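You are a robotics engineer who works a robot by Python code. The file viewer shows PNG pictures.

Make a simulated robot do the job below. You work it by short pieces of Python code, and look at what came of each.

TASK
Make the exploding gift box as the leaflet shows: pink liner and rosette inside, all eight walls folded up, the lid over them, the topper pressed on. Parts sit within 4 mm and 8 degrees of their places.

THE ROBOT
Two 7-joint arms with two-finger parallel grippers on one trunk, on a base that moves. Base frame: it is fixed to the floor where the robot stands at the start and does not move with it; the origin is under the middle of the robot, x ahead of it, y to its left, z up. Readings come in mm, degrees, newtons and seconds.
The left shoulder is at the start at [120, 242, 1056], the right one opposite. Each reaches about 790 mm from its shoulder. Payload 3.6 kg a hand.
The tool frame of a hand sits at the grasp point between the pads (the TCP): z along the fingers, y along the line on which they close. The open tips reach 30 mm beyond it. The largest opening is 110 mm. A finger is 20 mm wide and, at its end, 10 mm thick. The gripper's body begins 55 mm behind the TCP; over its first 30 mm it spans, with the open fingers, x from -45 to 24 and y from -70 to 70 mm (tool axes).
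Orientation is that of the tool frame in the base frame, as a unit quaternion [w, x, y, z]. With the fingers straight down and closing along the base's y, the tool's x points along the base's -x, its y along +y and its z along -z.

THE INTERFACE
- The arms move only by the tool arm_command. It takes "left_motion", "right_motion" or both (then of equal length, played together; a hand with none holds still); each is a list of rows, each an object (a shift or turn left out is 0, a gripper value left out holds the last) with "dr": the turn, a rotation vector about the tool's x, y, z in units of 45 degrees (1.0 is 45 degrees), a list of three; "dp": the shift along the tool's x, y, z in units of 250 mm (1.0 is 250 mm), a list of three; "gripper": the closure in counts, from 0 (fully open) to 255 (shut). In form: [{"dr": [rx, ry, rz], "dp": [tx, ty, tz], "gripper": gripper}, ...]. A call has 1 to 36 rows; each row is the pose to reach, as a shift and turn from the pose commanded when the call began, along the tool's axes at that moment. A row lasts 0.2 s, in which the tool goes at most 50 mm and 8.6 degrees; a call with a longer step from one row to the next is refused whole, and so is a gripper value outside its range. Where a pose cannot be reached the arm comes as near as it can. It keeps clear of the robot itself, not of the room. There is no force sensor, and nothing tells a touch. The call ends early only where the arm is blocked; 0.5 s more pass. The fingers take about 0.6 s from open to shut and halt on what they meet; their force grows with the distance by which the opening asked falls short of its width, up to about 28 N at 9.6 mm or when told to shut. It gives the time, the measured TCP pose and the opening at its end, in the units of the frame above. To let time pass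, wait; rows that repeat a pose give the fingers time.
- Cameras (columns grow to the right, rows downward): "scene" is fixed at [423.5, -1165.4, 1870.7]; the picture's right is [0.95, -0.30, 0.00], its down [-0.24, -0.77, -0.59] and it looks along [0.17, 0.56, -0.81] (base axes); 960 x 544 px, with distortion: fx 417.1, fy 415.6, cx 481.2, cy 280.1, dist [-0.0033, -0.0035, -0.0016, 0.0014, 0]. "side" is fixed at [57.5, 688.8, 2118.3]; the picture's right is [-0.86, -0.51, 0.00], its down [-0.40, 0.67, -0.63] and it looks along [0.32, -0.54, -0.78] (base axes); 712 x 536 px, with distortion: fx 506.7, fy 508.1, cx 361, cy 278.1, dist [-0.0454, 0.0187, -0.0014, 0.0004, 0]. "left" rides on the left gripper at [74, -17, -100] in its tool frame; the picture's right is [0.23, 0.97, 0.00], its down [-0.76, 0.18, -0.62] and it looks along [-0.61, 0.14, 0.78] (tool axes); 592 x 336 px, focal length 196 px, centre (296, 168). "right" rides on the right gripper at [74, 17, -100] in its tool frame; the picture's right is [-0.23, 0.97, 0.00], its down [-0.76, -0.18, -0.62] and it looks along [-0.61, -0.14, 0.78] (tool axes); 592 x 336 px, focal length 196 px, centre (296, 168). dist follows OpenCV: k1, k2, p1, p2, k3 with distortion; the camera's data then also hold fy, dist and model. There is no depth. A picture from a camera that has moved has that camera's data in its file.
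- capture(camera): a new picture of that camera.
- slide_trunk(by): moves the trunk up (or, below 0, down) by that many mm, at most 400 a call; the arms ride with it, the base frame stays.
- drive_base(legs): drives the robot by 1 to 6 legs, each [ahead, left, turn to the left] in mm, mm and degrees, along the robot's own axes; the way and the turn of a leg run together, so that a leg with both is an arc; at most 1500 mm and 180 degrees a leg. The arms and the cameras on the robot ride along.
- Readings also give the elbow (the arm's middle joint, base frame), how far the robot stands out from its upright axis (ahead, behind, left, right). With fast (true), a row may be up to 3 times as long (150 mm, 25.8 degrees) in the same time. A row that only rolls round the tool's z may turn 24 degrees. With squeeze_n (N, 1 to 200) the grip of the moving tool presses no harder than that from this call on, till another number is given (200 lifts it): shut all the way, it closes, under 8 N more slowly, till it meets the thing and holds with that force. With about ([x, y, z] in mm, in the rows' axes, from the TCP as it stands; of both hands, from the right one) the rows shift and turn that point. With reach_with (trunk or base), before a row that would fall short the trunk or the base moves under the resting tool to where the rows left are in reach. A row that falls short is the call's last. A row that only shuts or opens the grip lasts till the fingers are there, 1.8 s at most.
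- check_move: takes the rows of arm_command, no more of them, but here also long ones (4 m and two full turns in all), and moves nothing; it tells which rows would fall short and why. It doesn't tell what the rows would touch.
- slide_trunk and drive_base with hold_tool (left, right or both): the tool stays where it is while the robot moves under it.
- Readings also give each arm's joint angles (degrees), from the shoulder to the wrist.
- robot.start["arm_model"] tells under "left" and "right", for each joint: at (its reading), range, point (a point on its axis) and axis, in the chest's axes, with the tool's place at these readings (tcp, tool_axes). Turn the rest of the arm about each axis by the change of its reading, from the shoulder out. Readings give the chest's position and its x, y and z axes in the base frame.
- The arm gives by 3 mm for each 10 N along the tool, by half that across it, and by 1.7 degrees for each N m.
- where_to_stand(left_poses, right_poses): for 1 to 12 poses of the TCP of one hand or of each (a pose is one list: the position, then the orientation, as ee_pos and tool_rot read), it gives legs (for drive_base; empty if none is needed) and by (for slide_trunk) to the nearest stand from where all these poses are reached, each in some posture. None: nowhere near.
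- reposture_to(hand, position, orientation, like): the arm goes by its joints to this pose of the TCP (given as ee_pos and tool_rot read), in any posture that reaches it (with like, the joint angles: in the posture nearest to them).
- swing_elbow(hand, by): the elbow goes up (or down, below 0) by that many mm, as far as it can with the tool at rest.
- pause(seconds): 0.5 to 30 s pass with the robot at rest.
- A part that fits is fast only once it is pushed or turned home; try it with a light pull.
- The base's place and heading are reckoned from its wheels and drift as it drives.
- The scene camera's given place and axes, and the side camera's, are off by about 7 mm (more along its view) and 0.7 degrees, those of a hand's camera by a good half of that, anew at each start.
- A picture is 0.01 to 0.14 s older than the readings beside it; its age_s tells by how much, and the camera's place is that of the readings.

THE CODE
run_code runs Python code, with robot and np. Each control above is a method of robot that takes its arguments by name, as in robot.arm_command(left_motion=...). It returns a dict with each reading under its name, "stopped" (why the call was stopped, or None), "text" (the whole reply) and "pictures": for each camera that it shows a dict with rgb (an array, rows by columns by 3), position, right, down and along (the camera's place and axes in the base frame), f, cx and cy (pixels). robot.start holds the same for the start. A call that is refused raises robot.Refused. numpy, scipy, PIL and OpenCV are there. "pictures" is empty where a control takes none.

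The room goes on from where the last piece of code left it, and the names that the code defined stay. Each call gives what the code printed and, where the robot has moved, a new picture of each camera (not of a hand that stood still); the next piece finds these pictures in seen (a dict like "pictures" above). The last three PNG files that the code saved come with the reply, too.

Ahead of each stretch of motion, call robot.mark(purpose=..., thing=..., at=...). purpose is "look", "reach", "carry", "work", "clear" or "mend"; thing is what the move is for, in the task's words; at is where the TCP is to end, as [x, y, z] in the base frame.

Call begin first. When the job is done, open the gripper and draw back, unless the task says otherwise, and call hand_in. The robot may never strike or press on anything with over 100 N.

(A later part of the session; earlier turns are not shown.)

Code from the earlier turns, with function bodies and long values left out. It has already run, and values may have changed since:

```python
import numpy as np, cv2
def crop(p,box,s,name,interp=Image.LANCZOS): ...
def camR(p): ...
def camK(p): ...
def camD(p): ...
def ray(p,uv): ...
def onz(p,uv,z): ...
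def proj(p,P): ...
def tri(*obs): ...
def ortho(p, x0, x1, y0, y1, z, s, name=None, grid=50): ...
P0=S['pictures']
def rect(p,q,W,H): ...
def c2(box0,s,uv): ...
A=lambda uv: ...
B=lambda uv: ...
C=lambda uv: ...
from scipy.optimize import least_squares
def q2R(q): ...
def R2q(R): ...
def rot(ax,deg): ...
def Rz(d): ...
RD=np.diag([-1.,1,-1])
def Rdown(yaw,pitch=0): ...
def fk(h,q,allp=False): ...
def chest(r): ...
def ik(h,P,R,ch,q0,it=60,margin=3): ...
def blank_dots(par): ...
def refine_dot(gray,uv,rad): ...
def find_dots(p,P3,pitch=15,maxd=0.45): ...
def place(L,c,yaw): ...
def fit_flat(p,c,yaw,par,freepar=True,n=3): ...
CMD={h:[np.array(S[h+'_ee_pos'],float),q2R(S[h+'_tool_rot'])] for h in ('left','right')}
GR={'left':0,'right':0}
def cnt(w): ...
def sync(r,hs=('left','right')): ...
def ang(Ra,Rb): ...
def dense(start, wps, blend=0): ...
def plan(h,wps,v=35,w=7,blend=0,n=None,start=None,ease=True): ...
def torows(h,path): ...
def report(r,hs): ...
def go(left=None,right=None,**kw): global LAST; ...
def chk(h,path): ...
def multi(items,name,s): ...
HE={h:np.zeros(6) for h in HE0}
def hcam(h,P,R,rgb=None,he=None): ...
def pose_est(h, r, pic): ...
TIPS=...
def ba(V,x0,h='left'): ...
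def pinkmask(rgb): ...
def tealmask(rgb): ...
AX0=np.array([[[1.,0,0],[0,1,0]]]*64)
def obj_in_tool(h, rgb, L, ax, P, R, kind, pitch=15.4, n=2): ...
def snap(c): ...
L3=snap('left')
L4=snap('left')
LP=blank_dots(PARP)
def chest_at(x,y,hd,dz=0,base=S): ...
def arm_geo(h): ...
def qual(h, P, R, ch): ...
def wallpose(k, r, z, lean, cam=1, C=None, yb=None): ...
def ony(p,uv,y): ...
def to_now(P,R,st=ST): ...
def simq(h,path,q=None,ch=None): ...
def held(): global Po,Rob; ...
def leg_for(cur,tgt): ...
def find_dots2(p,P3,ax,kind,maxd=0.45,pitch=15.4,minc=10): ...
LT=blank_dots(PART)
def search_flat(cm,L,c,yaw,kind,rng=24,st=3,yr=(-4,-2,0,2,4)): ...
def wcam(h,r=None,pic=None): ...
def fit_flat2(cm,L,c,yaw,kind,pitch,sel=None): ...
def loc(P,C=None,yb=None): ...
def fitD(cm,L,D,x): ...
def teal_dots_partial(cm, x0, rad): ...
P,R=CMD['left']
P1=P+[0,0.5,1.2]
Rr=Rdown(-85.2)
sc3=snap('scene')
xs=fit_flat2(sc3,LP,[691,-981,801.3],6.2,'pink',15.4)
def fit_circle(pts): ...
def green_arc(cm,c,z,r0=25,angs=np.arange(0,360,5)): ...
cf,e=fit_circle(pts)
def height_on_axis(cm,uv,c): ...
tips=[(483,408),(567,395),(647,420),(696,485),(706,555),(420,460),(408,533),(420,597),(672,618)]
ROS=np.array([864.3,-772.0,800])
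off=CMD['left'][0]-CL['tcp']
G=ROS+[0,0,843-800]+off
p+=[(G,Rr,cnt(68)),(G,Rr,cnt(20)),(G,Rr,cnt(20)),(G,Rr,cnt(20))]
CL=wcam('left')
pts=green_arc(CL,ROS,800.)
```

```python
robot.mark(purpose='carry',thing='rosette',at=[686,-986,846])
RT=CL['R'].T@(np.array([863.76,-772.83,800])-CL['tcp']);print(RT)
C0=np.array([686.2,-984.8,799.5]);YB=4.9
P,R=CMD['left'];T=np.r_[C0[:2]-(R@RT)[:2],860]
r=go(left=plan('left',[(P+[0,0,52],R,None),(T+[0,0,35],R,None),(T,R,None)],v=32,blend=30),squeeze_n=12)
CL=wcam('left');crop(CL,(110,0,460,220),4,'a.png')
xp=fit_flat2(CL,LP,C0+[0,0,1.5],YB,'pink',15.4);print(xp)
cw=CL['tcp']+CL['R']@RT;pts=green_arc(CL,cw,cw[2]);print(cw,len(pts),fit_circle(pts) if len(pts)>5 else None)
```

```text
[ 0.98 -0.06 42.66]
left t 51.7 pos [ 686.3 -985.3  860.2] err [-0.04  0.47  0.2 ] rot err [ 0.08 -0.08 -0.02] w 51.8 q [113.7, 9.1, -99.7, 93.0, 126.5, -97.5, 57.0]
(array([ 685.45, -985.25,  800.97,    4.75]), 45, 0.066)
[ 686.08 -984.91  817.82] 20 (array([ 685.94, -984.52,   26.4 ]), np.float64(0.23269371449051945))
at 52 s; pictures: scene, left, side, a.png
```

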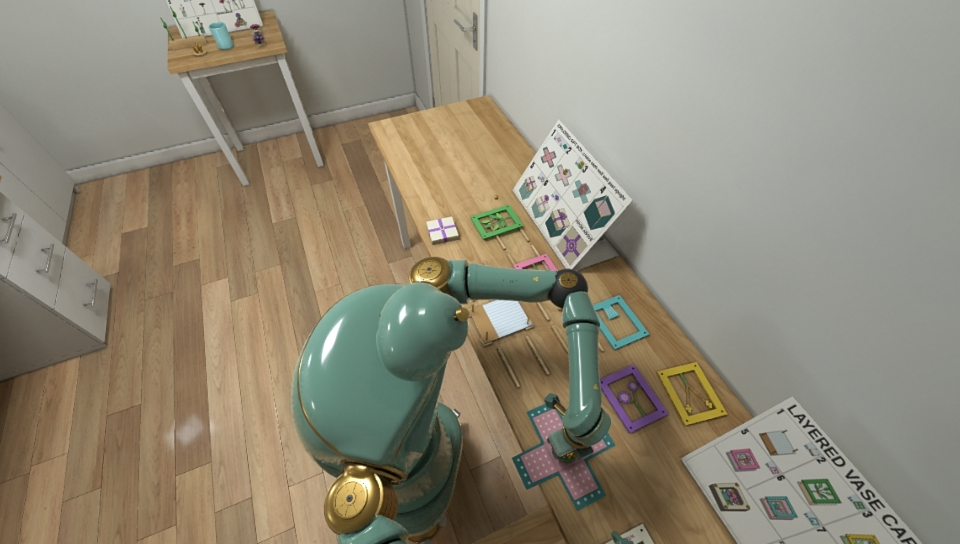

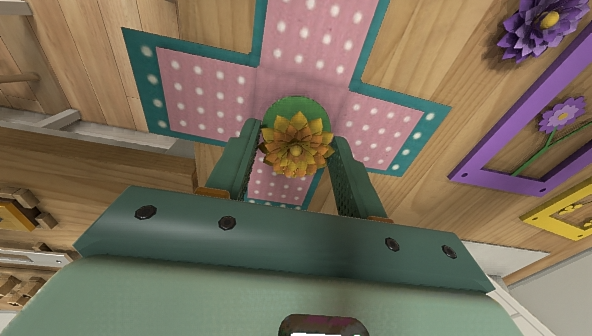

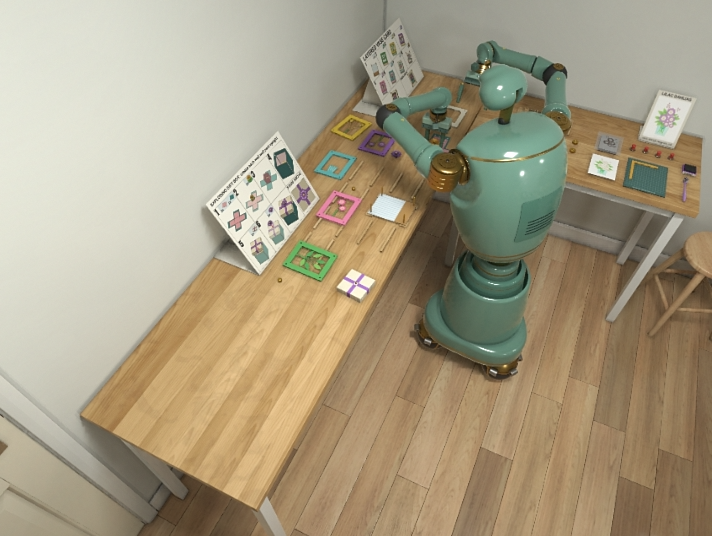

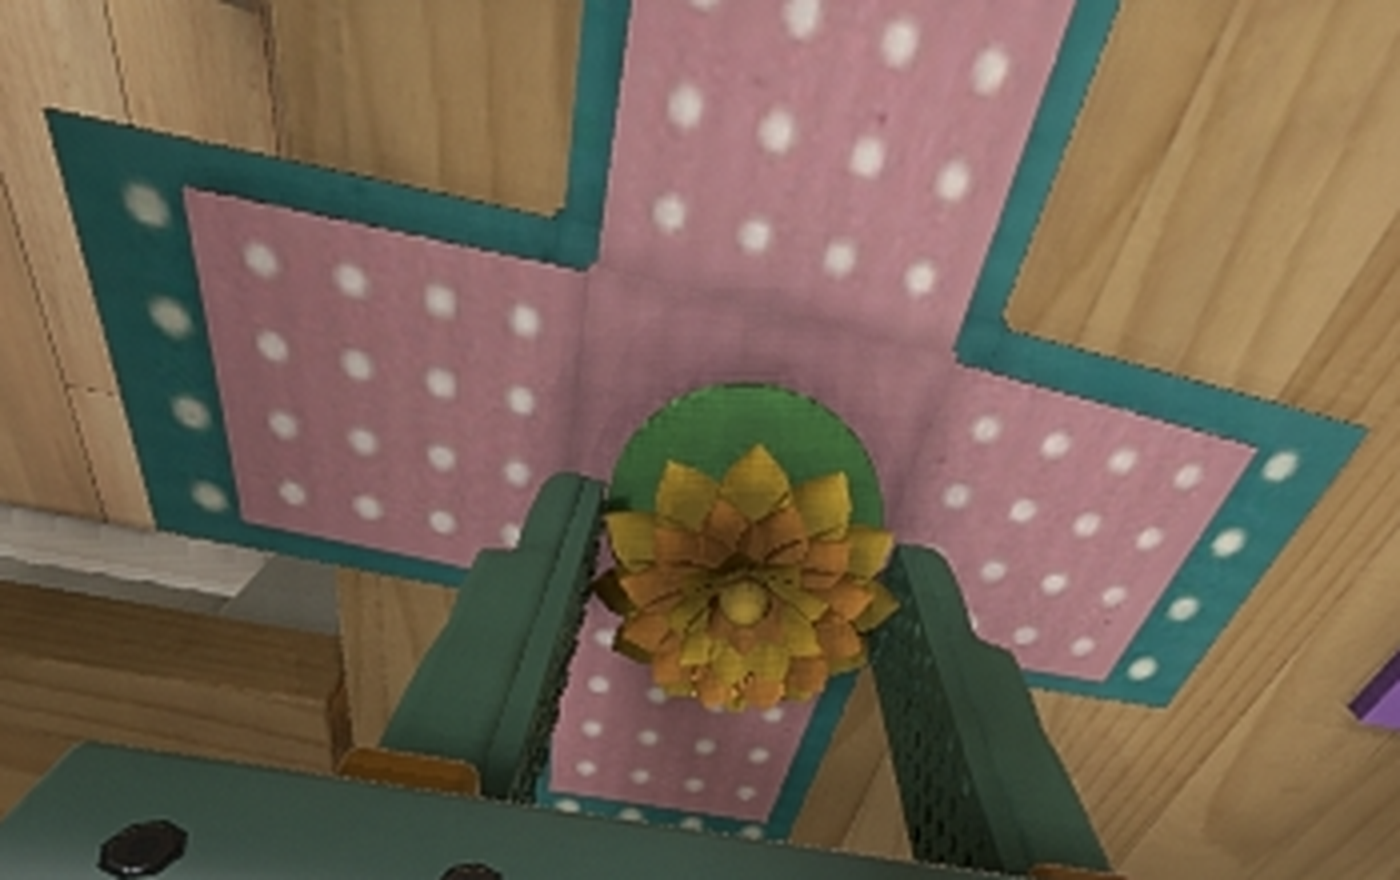

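```python
P,R=CMD['left'];P1=P+[-0.4,-0.4,-17.5]
r=go(left=plan('left',[(P1+[0,0,4],R,None)],n=2)+[(P1,R,GR['left']),(P1,R,GR['left'])])
CL=wcam('left');xp=fit_flat2(CL,LP,xp[0][:3],YB,'pink',15.4);print(xp,CL['tcp'],'gap',CL['tcp'][2]-xp[0][2]);g1=CL
cw=CL['tcp']+CL['R']@RT;pts=green_arc(CL,cw,cw[2]);print(cw,len(pts),fit_circle(pts) if len(pts)>5 else None)
robot.mark(purpose='work',thing='rosette',at=[686,-986,849])
r=go(left=[(P1+[0,0,3],R,GR['left']),(P1+[0,0,6],R,GR['left'])])
CL=wcam('left');xp2=fit_flat2(CL,LP,xp[0][:3],YB,'pink',15.4);print(xp2,CL['tcp'],'gap',CL['tcp'][2]-xp2[0][2])
cw=CL['tcp']+CL['R']@RT;pts=green_arc(CL,cw,cw[2]);print(cw,len(pts),fit_circle(pts) if len(pts)>5 else None)
crop(g1,(110,0,460,220),4,'a.png');crop(CL,(110,0,460,220),4,'b.png')
```

```text
left t 52.6 pos [ 685.6 -986.8  845.3] err [-0.34 -0.63  2.8 ] rot err [-0.08 -0.08  0.14] w 51.8 q [111.9, 8.9, -100.3, 92.6, 124.2, -96.3, 56.6]
(array([ 684.96, -985.3 ,  800.13,    4.81]), 44, 0.082) [ 685.67 -987.07  844.71] gap 44.57616250782553
[ 685.63 -986.14  802.05] 20 (array([ 685.6 , -986.1 ,   26.61]), np.float64(0.1464161092165135))
left t 53.3 pos [ 687.  -985.6  848.5] err [1.06 0.57 0.  ] rot err [ 0.08 -0.08 -0.02] w 51.8 q [112.3, 9.1, -100.2, 92.8, 124.8, -96.6, 56.6]
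(array([ 685.11, -984.79,  800.81,    4.77]), 44, 0.074) [ 686.39 -985.56  848.7 ] gap 47.89568502076372
[ 686.38 -984.56  806.05] 20 (array([ 686.31, -984.55,   26.72]), np.float64(0.17112993285183364))
at 53 s; pictures: scene, left, side, a.png, b.png
```

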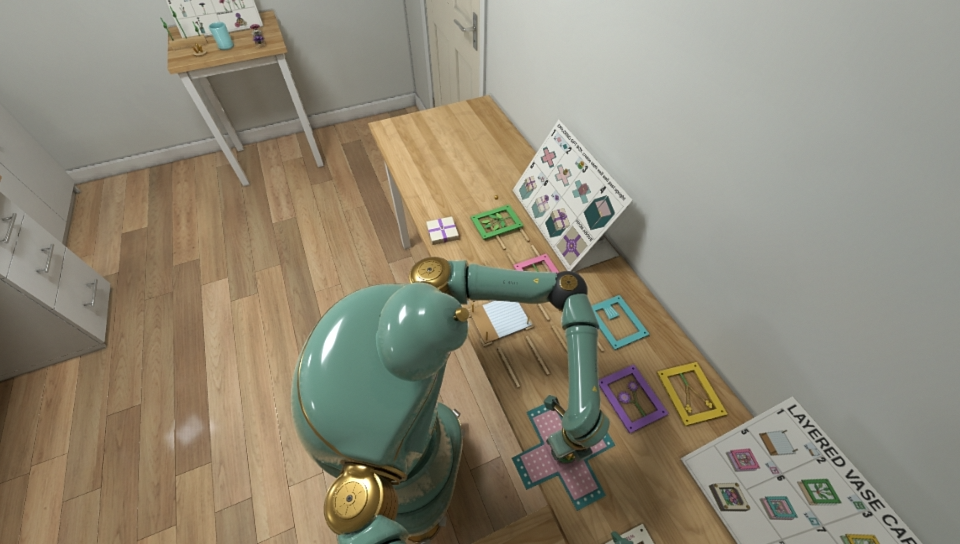

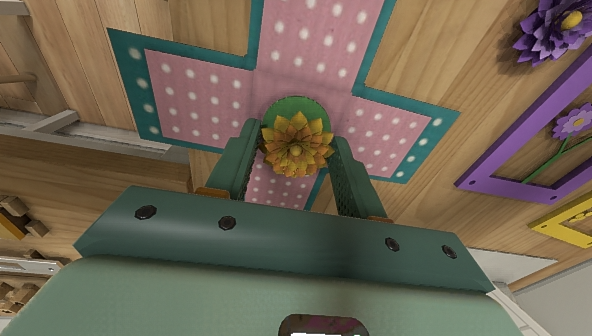

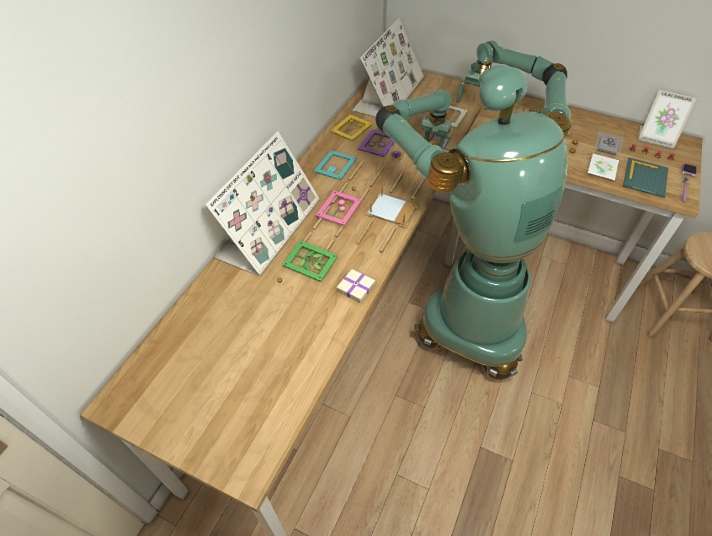

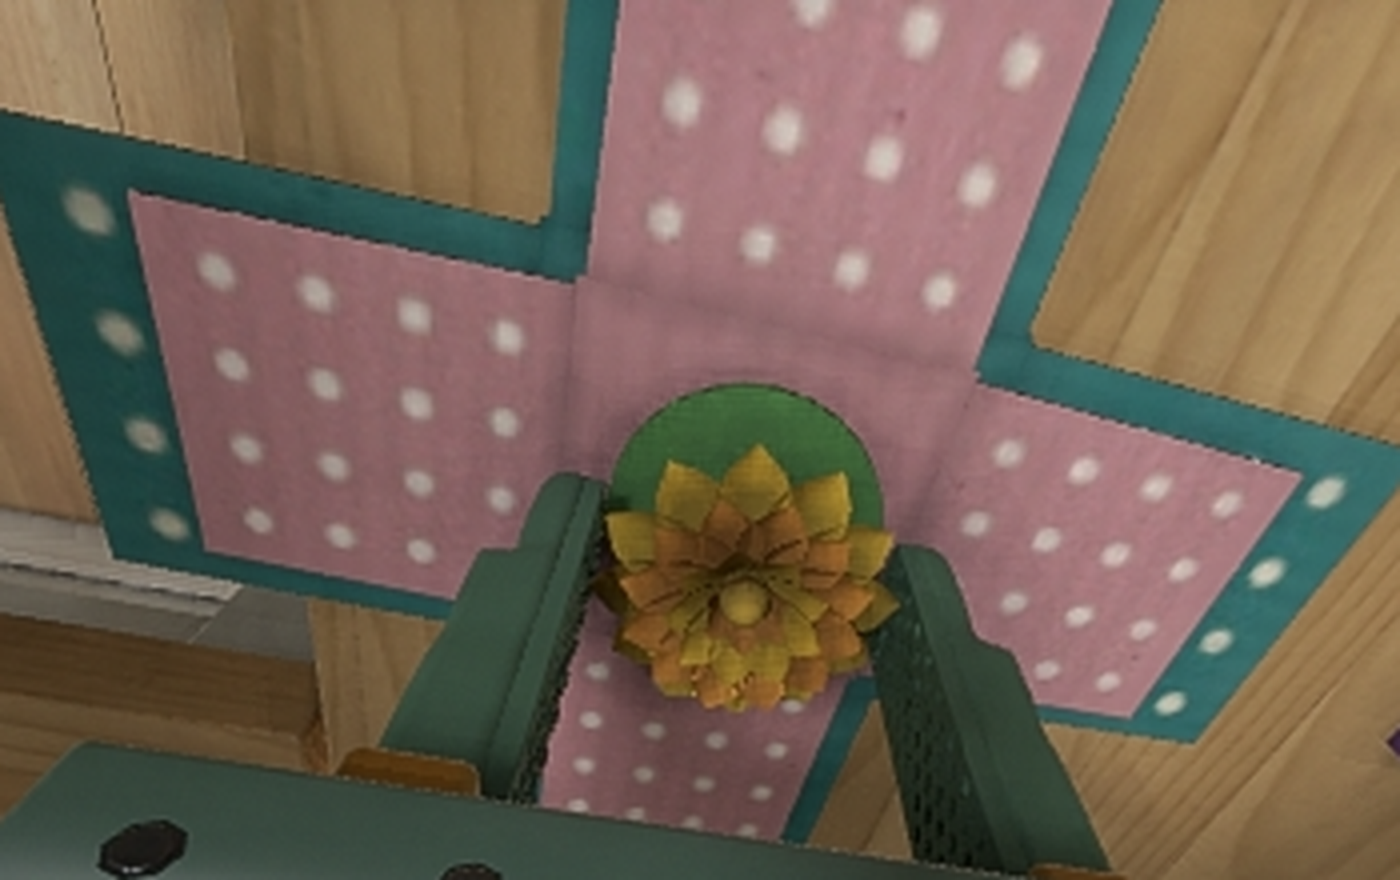

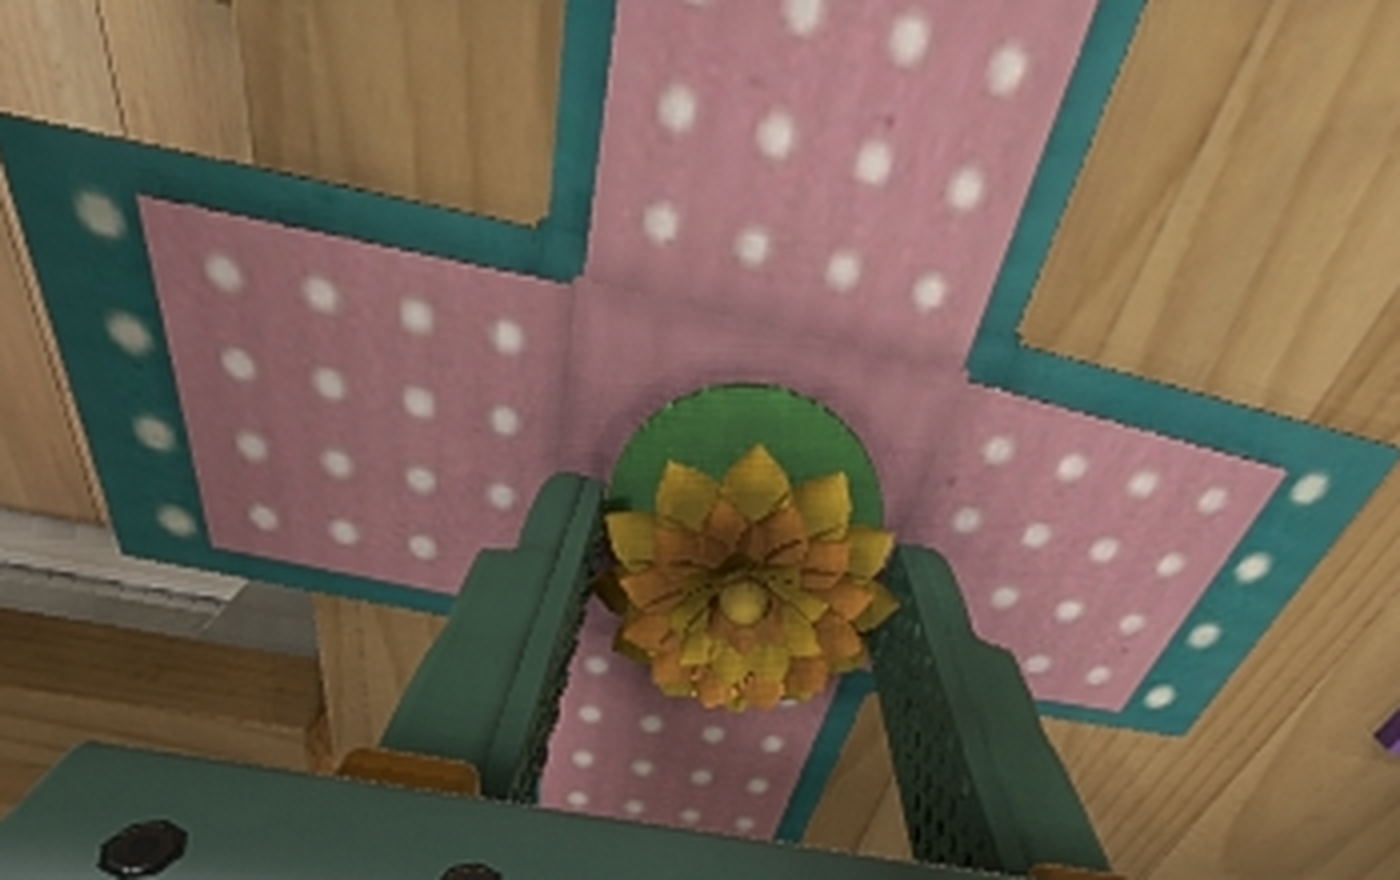

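```python
robot.mark(purpose='carry',thing='rosette',at=[686,-986,845])
P,R=CMD['left'];P1=P+[-0.9,-0.2,-3.7]
r=go(left=[(P1,R,GR['left']),(P1,R,GR['left']),(P1,R,cnt(72))])
CL=wcam('left');xp=fit_flat2(CL,LP,xp2[0][:3],YB,'pink',15.4);print(xp,CL['tcp'])
pts=green_arc(CL,xp[0],xp[0][2]+1.9);print(len(pts),fit_circle(pts))
print(fit_flat2(CL,LT,xp[0][:3]-[0,0,1.5],YB,'teal',18.6))
for nm,pic in (('L3',L3),('L4',L4)):
    a,b,n,e=obj_in_tool('left',pic['rgb'],LP,AX0,np.array([-49.5,0.4,30.9]),RD,'pink');print(nm,a+b@[-48,0,0],n)
ortho(CL,550,830,-1060,-900,xp[0][2],5,'a.png')
```

```text
left t 54.2 pos [ 685.1 -985.6  843.9] err [ 0.06  0.77 -0.9 ] rot err [ 0.08 -0.08 -0.02] w 71.7 q [111.9, 8.8, -100.4, 92.6, 124.3, -96.3, 56.7]
(array([ 684.45, -984.46,  800.26,    4.81]), 40, 0.085) [ 684.79 -986.09  844.23]
20 (array([ 684.98, -984.84,   26.58]), np.float64(0.1542955295409847))
(array([ 685.04, -984.38,  798.71,    5.28]), 3, 0.065)
L3 [-1.38  0.24 30.97] 21
L4 [-1.89  0.59 30.92] 22
at 54 s; pictures: scene, left, side, a.png
```

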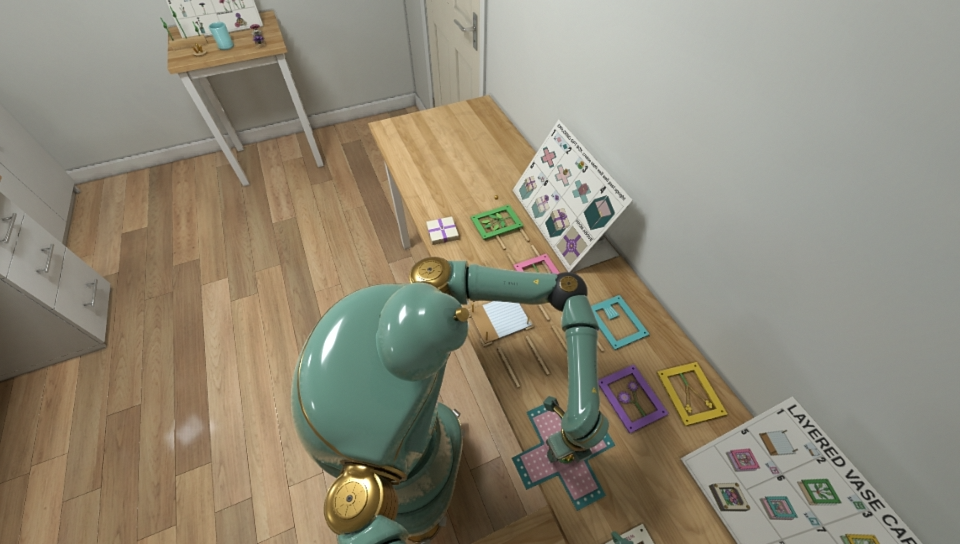

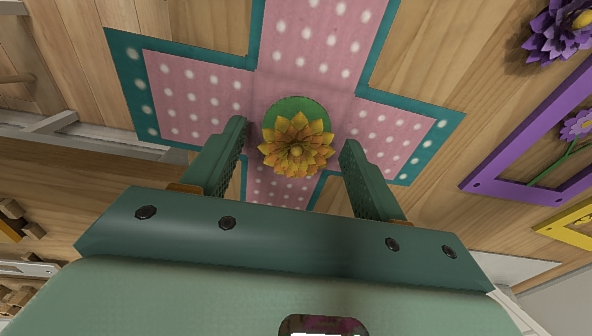

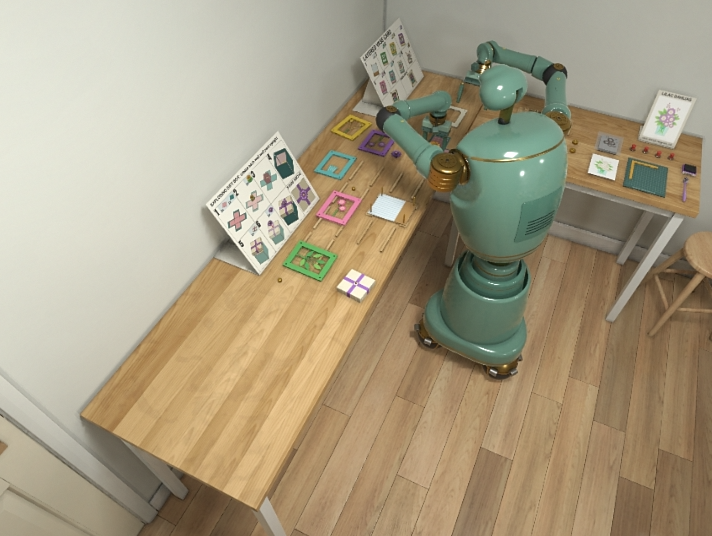

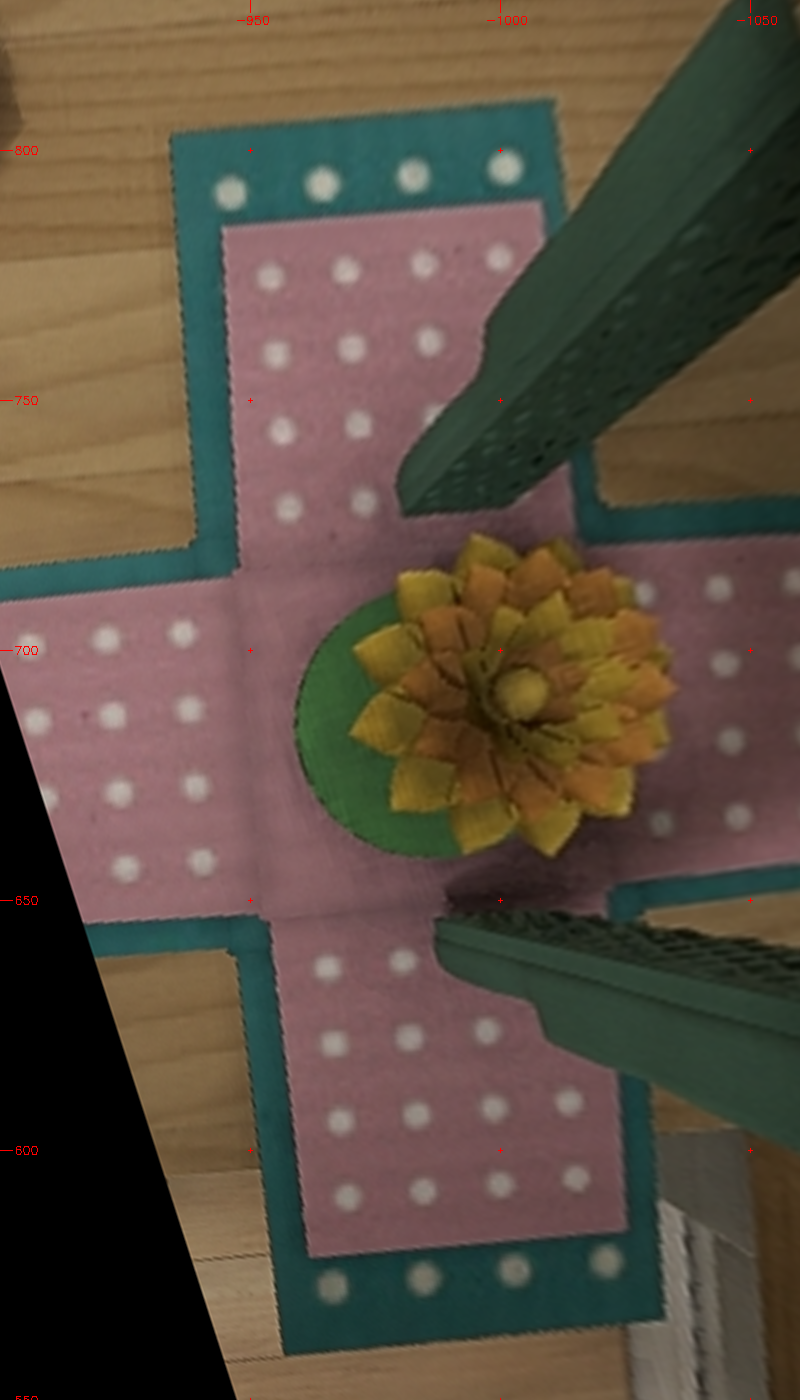

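```python
C0=np.array([685.0,-984.8,800.]);YB=4.85
def holdpose(k,r,z,lean=45,cam=-1):
    # the lowest (outer) edge of the fingertips at radius r, height z
    return wallpose(k,r-10*np.cos(np.radians(lean)),z+10*np.sin(np.radians(lean)),-lean,cam)
def chk2(pl,pr):
    n=max(len(pl),len(pr));pl=pl+[pl[-1]]*(n-len(pl));pr=pr+[pr[-1]]*(n-len(pr))
    return robot.check_move(left_motion=torows('left',pl),right_motion=torows('right',pr))['text']
CR=wcam('right');CMD['right']=[CR['tcp'].copy(),CR['R'].copy()]
Ph,Rh=holdpose(3,88,3+10)
Pw,Rw=wallpose(2,92,1.5+12,0,-1)
P,R=CMD['left']
pl=plan('left',[(P+[0,0,36],R,None),(Pw+[20,0,35],Rdown(YB-160),None),(Pw,Rw,cnt(74))],v=30,w=8,blend=15)
pr=plan('right',[(Ph+[0,0,45]+Rz(YB)@[0,-25,0],Rh,cnt(24)),(Ph,Rh,cnt(24))],blend=30,n=len(pl))
print(len(pl),chk2(pl,pr))
for k,cam in ((2,-1),(0,1)):
    tp=[(*wallpose(k,92,2,0,cam),0),(*wallpose(k,78,40,42,cam),0),(*wallpose(k,105,20,0,cam),0),(*wallpose(k,22,52,0,cam),0)]
    print(k,chk2(pl+tp,pr))
```

```text
14 every row is in reach
2 every row is in reach
0 every row is in reach
at 54 s; pictures: scene, side
```

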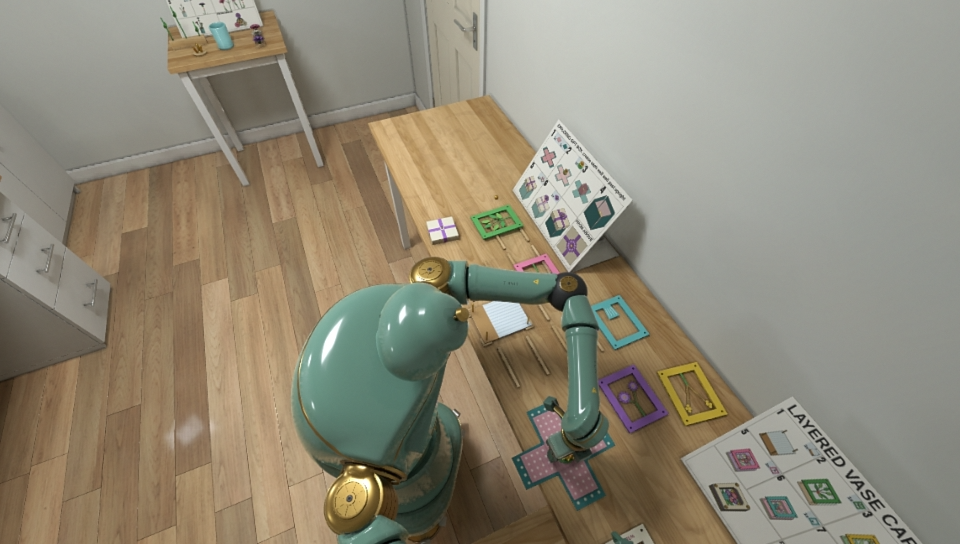

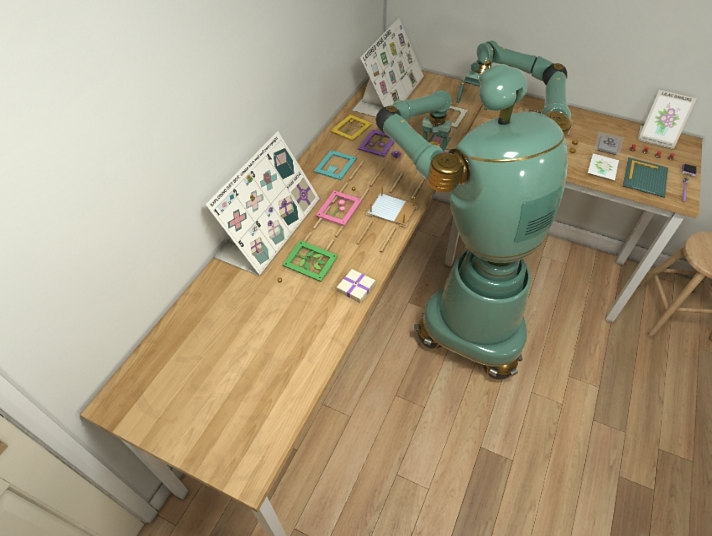

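```python
robot.mark(purpose='reach',thing='pink walls',at=wallpose(2,92,1.5,0,-1)[0].tolist())
r=go(left=pl,right=pr)
CL=wcam('left');CR=wcam('right')
xp=fit_flat2(CL,LP,C0+[0,0,.6],YB,'pink',15.4);print(xp,loc(CL['tcp']),'gap',CL['tcp'][2]-xp[0][2])
crop(CL,(110,0,460,220),4,'a.png');crop(CR,(110,0,460,220),4,'b.png');print(r['text'])
```

```text
left t 57.6 pos [ 594.1 -992.   842.2] err [ 0.77  0.58 -1.3 ] rot err [ 0.01 -0.23 -0.15] w 74.8 q [98.8, 1.5, -87.2, 100.0, 121.1, -115.3, -9.2]
right t 57.6 pos [  695.2 -1086.7   841.8] err [ 1.56 -0.12  0.52] rot err [-0.15  0.13  0.12] w 24.2 q [97.8, 31.3, -90.8, 73.0, -79.2, 95.8, -118.7]
(array([ 683.83, -983.58,  799.9 ,    4.92]), 20, 0.089) [-91.89   0.41  42.1 ] gap 42.20062199374263
time: 57.6
left_ee_pos: [594.1, -992.0, 842.2]
left_tool_rot: [0.0, 0.999, 0.041, 0.002]
left_width: 74.8
left_joint angles: [98.8, 1.5, -87.2, 100.0, 121.1, -115.3, -9.2]
left_elbow: [746.8, -747.4, 1018.5]
right_ee_pos: [695.2, -1086.7, 841.8]
right_tool_rot: [-0.282, 0.625, 0.681, 0.257]
right_width: 24.2
right_joint angles: [97.8, 31.3, -90.8, 73.0, -79.2, 95.8, -118.7]
right_elbow: [419.7, -1248.6, 1013.9]
left joints allow a turn about the tool's z of: [190.0, -230.0]
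right joints allow a turn about the tool's z of: [310.0, -50.0]
trunk travel left (down, up): [-175.0, 588.0]
robot x, y, heading: [262.2, -722.1, -29.8]
stands out: [686.0, 308.0, 298.0, 445.0]
chest position: [352.6, -774.7, 1061.9]
chest axes: [[0.8333, -0.476, -0.2812], [0.4961, 0.8683, 0.0002], [0.2441, -0.1397, 0.9596]]
at 58 s; pictures: scene, right, left, side, a.png, b.png
```

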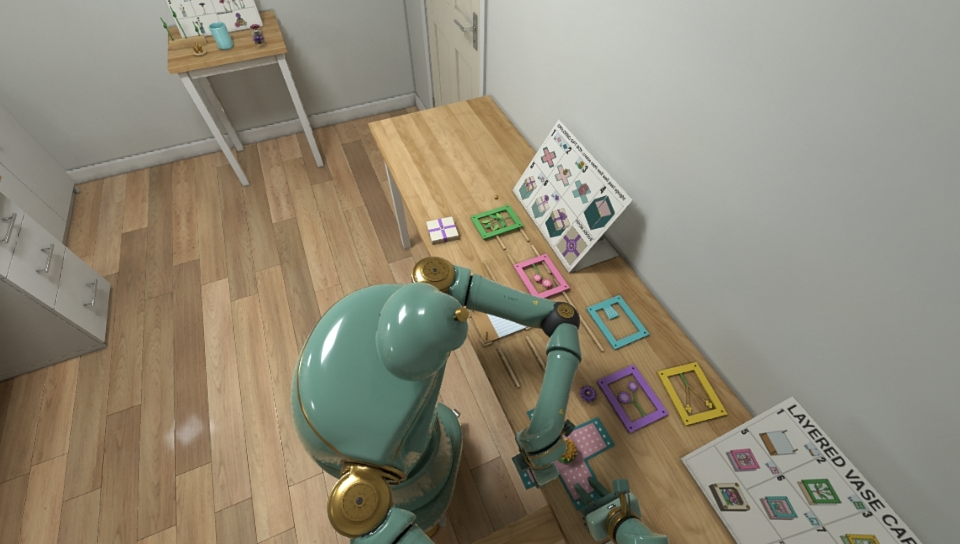

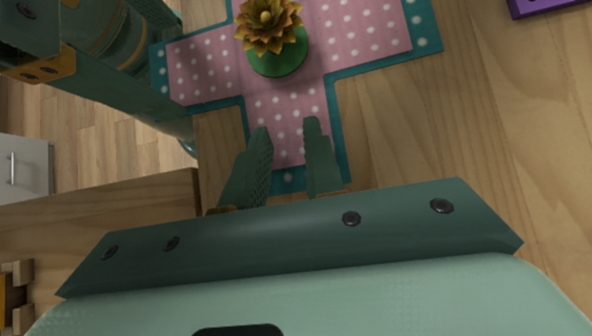

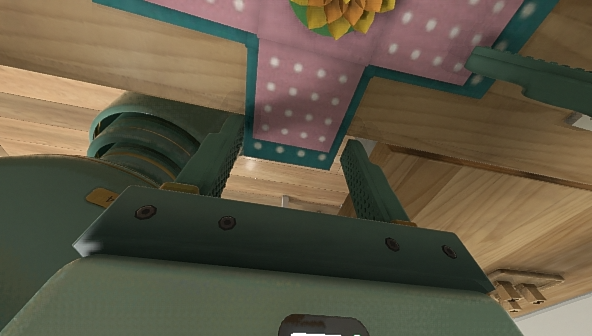

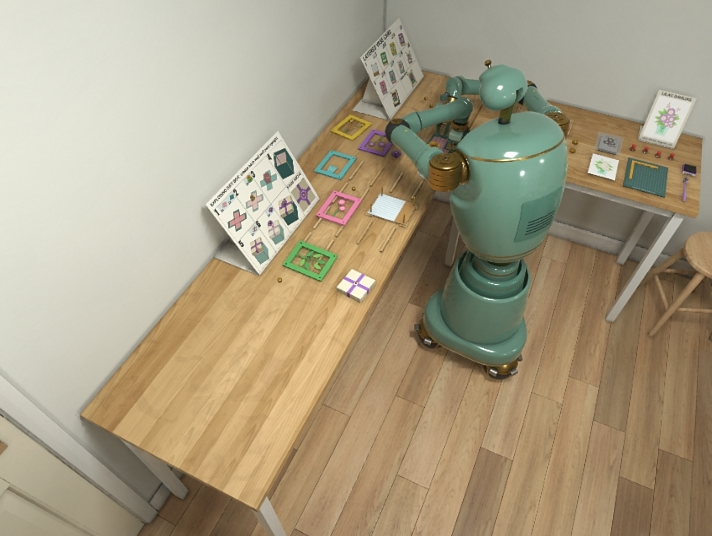

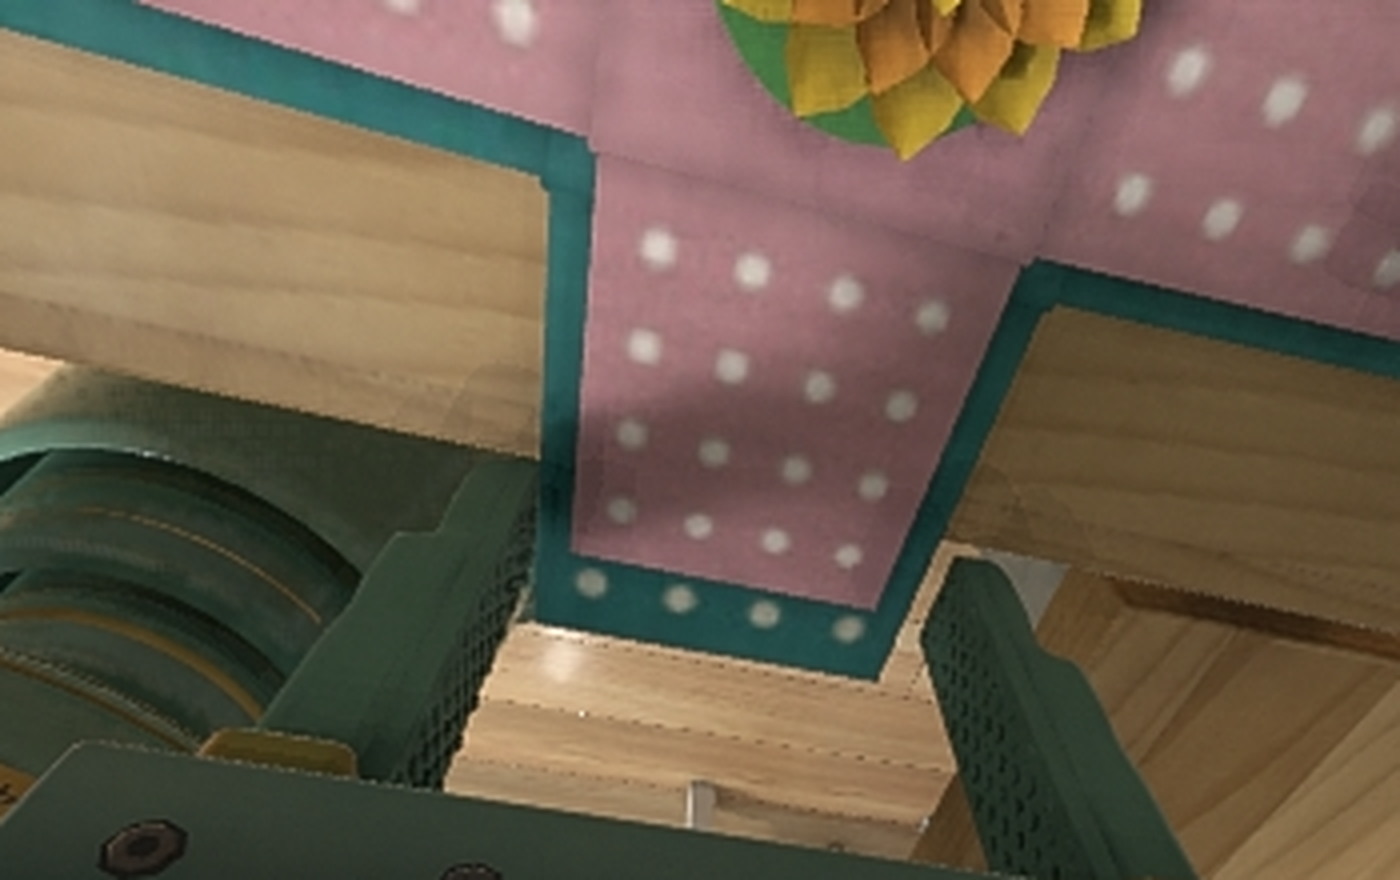

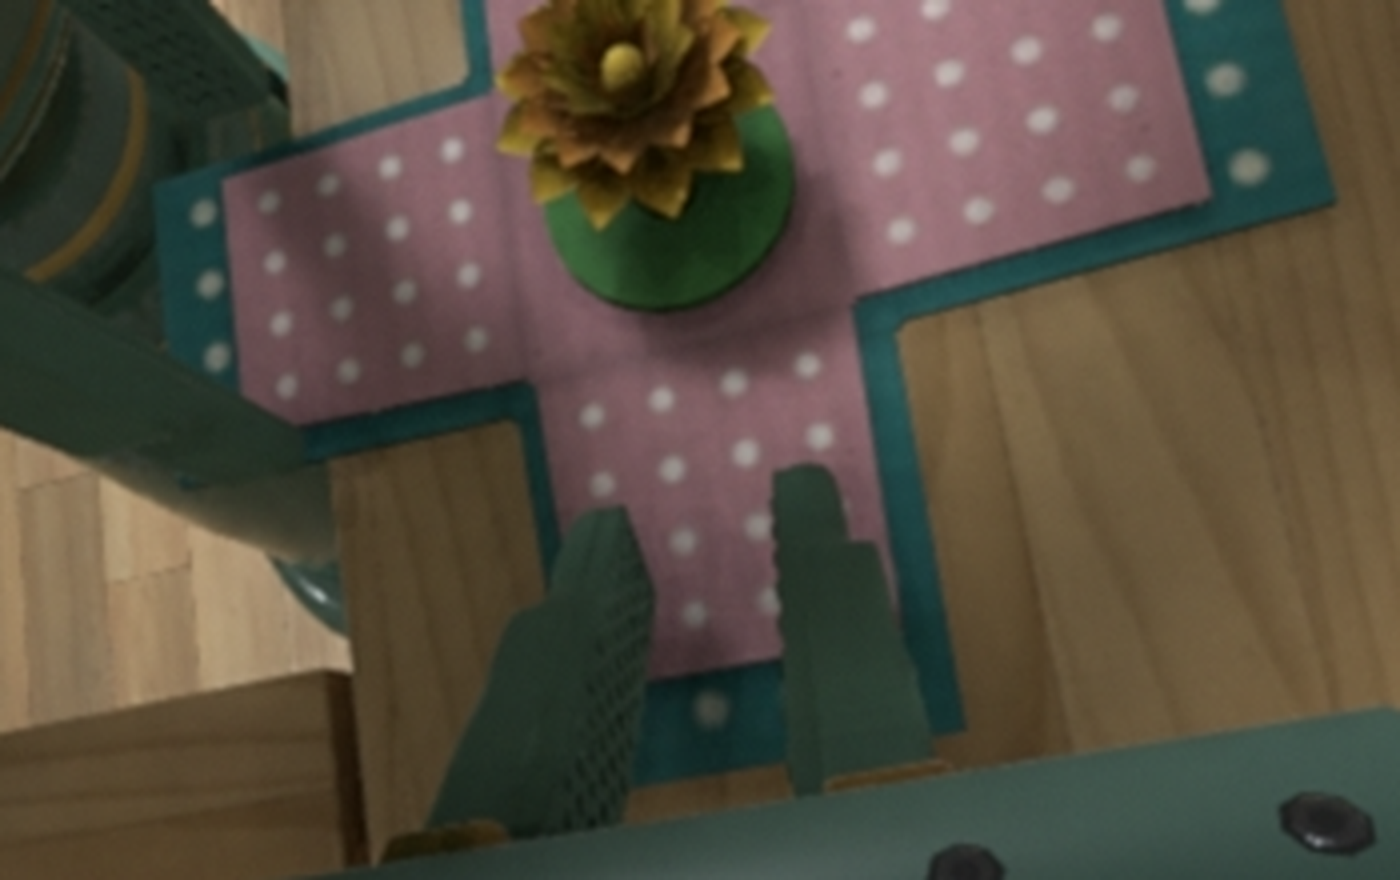

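```python
TIPS['right']=TIPS['right'][:4]+[((10,-12.1,30),c2((110,0),4,(625,506))),((-10,-12.1,30),c2((110,0),4,(657,590))),((10,12.1,30),c2((110,0),4,(775,470)))]
def he_from_tips(h):
    f=lambda x:np.r_[x[:3]/5,x[3:]/0.4,((proj(hcam(h,np.zeros(3),np.eye(3),he=x),[t[0] for t in TIPS[h]])-np.array([t[1] for t in TIPS[h]]))/0.6).ravel()]
    return least_squares(f,np.zeros(6)).x
HE['right']=he_from_tips('right');print(HE['right'])
cm=hcam('right',CR['tcp'],CR['R'],CR['rgb']);c,y=search_flat(cm,LP,C0+[0,0,.6],YB,'pink',rng=9,st=1.5,yr=(-1,0,1));xr=fit_flat2(cm,LP,c,y,'pink',15.4);print(xr)
Dr=find_dots2(cm,place(LP,xr[0][:3],xr[0][3]),AX0,'pink');idx=list(Dr);U=np.array([Dr[i] for i in idx])
def f(x):
    e=(proj(hcam('right',CR['tcp']+x[6:9],CR['R'],he=x[:6]),place(LP[idx],C0+[-0.4,0.4,.5],YB))-U).ravel()/0.15
    return np.r_[x[:3]/6,x[3:6]/0.4,x[6:9]/0.8,((proj(hcam('right',np.zeros(3),np.eye(3),he=x[:6]),[t[0] for t in TIPS['right']])-np.array([t[1] for t in TIPS['right']]))/0.7).ravel(),np.sign(e)*np.sqrt(4*np.log1p(e*e/4))]
s=least_squares(f,np.r_[HE['right'],0,0,0]);print(s.x,s.cost,s.fun[9:23]*.7);HE['right']=s.x[:6]
CR=hcam('right',CR['tcp'],CR['R'],CR['rgb'])|{'tcp':CR['tcp'],'R':CR['R']};xr=fit_flat2(CR,LP,C0+[0,0,.5],YB,'pink',15.4);print(xr,CR['tcp']-xr[0][:3])
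robot.mark(purpose='work',thing='pink walls',at=wallpose(2,78,40,42,-1)[0].tolist())
Pr_,Rr_=CMD['right'];pr=plan('right',[(Pr_+[-1,0,-11.8],Rr_,None)],n=3)
P,R=CMD['left'];d=loc(CL['tcp'],xp[0][:3],xp[0][3]);print(d)
P1=P+Rz(YB)@[-92-d[0],-d[1],30.9-d[2]-0.3]
pl=plan('left',[(P1,R,cnt(72))],n=4)+[(P1,R,cnt(72)),(P1,R,cnt(60)),(P1,R,cnt(60))]
r=go(left=pl,right=pr,squeeze_n=10)
CL=wcam('left');CR=wcam('right')
xp=fit_flat2(CL,LP,xp[0][:3],YB,'pink',15.4);print(xp,loc(CL['tcp'],xp[0][:3],xp[0][3]))
xr=fit_flat2(CR,LP,C0+[0,0,.5],YB,'pink',15.4);print(xr,CR['tcp']-xr[0][:3])
crop(CL,(110,0,460,220),4,'a.png');crop(CR,(110,0,460,220),4,'b.png')
```

```text
[-9.1   2.86  8.25 -0.23 -0.38 -0.17]
(array([ 685.17, -982.63,  799.87,    4.93]), 35, 0.083)
[-9.5   3.08  7.78 -0.18 -0.19 -0.08 -0.57 -1.64  0.07] 40.10139447785948 [ 0.45 -0.68  0.36  0.52 -0.01 -0.77 -0.28  0.8   0.72 -1.63  1.23  1.43 -1.99 -0.28]
(array([ 685.17, -982.76,  800.42,    4.85]), 35, 0.105) [  10.09 -103.74   40.81]
[-90.83  -0.8   42.2 ]
left t 60.0 pos [ 592.9 -990.9  831.4] err [ 0.8   0.98 -0.5 ] rot err [ 0.    0.   -0.15] w 63.4 q [97.3, 1.5, -87.8, 99.7, 119.5, -114.6, -9.8]
right t 60.0 pos [  693.4 -1086.4   830.5] err [0.76 0.18 1.02] rot err [-0.07  0.06  0.09] w 24.3 q [96.6, 31.3, -90.8, 72.8, -79.2, 94.9, -119.2]
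(array([ 683.78, -983.6 ,  800.35,    4.85]), 19, 0.084) [-91.29  -0.04  31.38]
(array([ 684.02, -983.22,  800.35,    4.92]), 32, 0.095) [   8.96 -103.18   30.69]
at 60 s; pictures: scene, right, left, side, a.png, b.png
```

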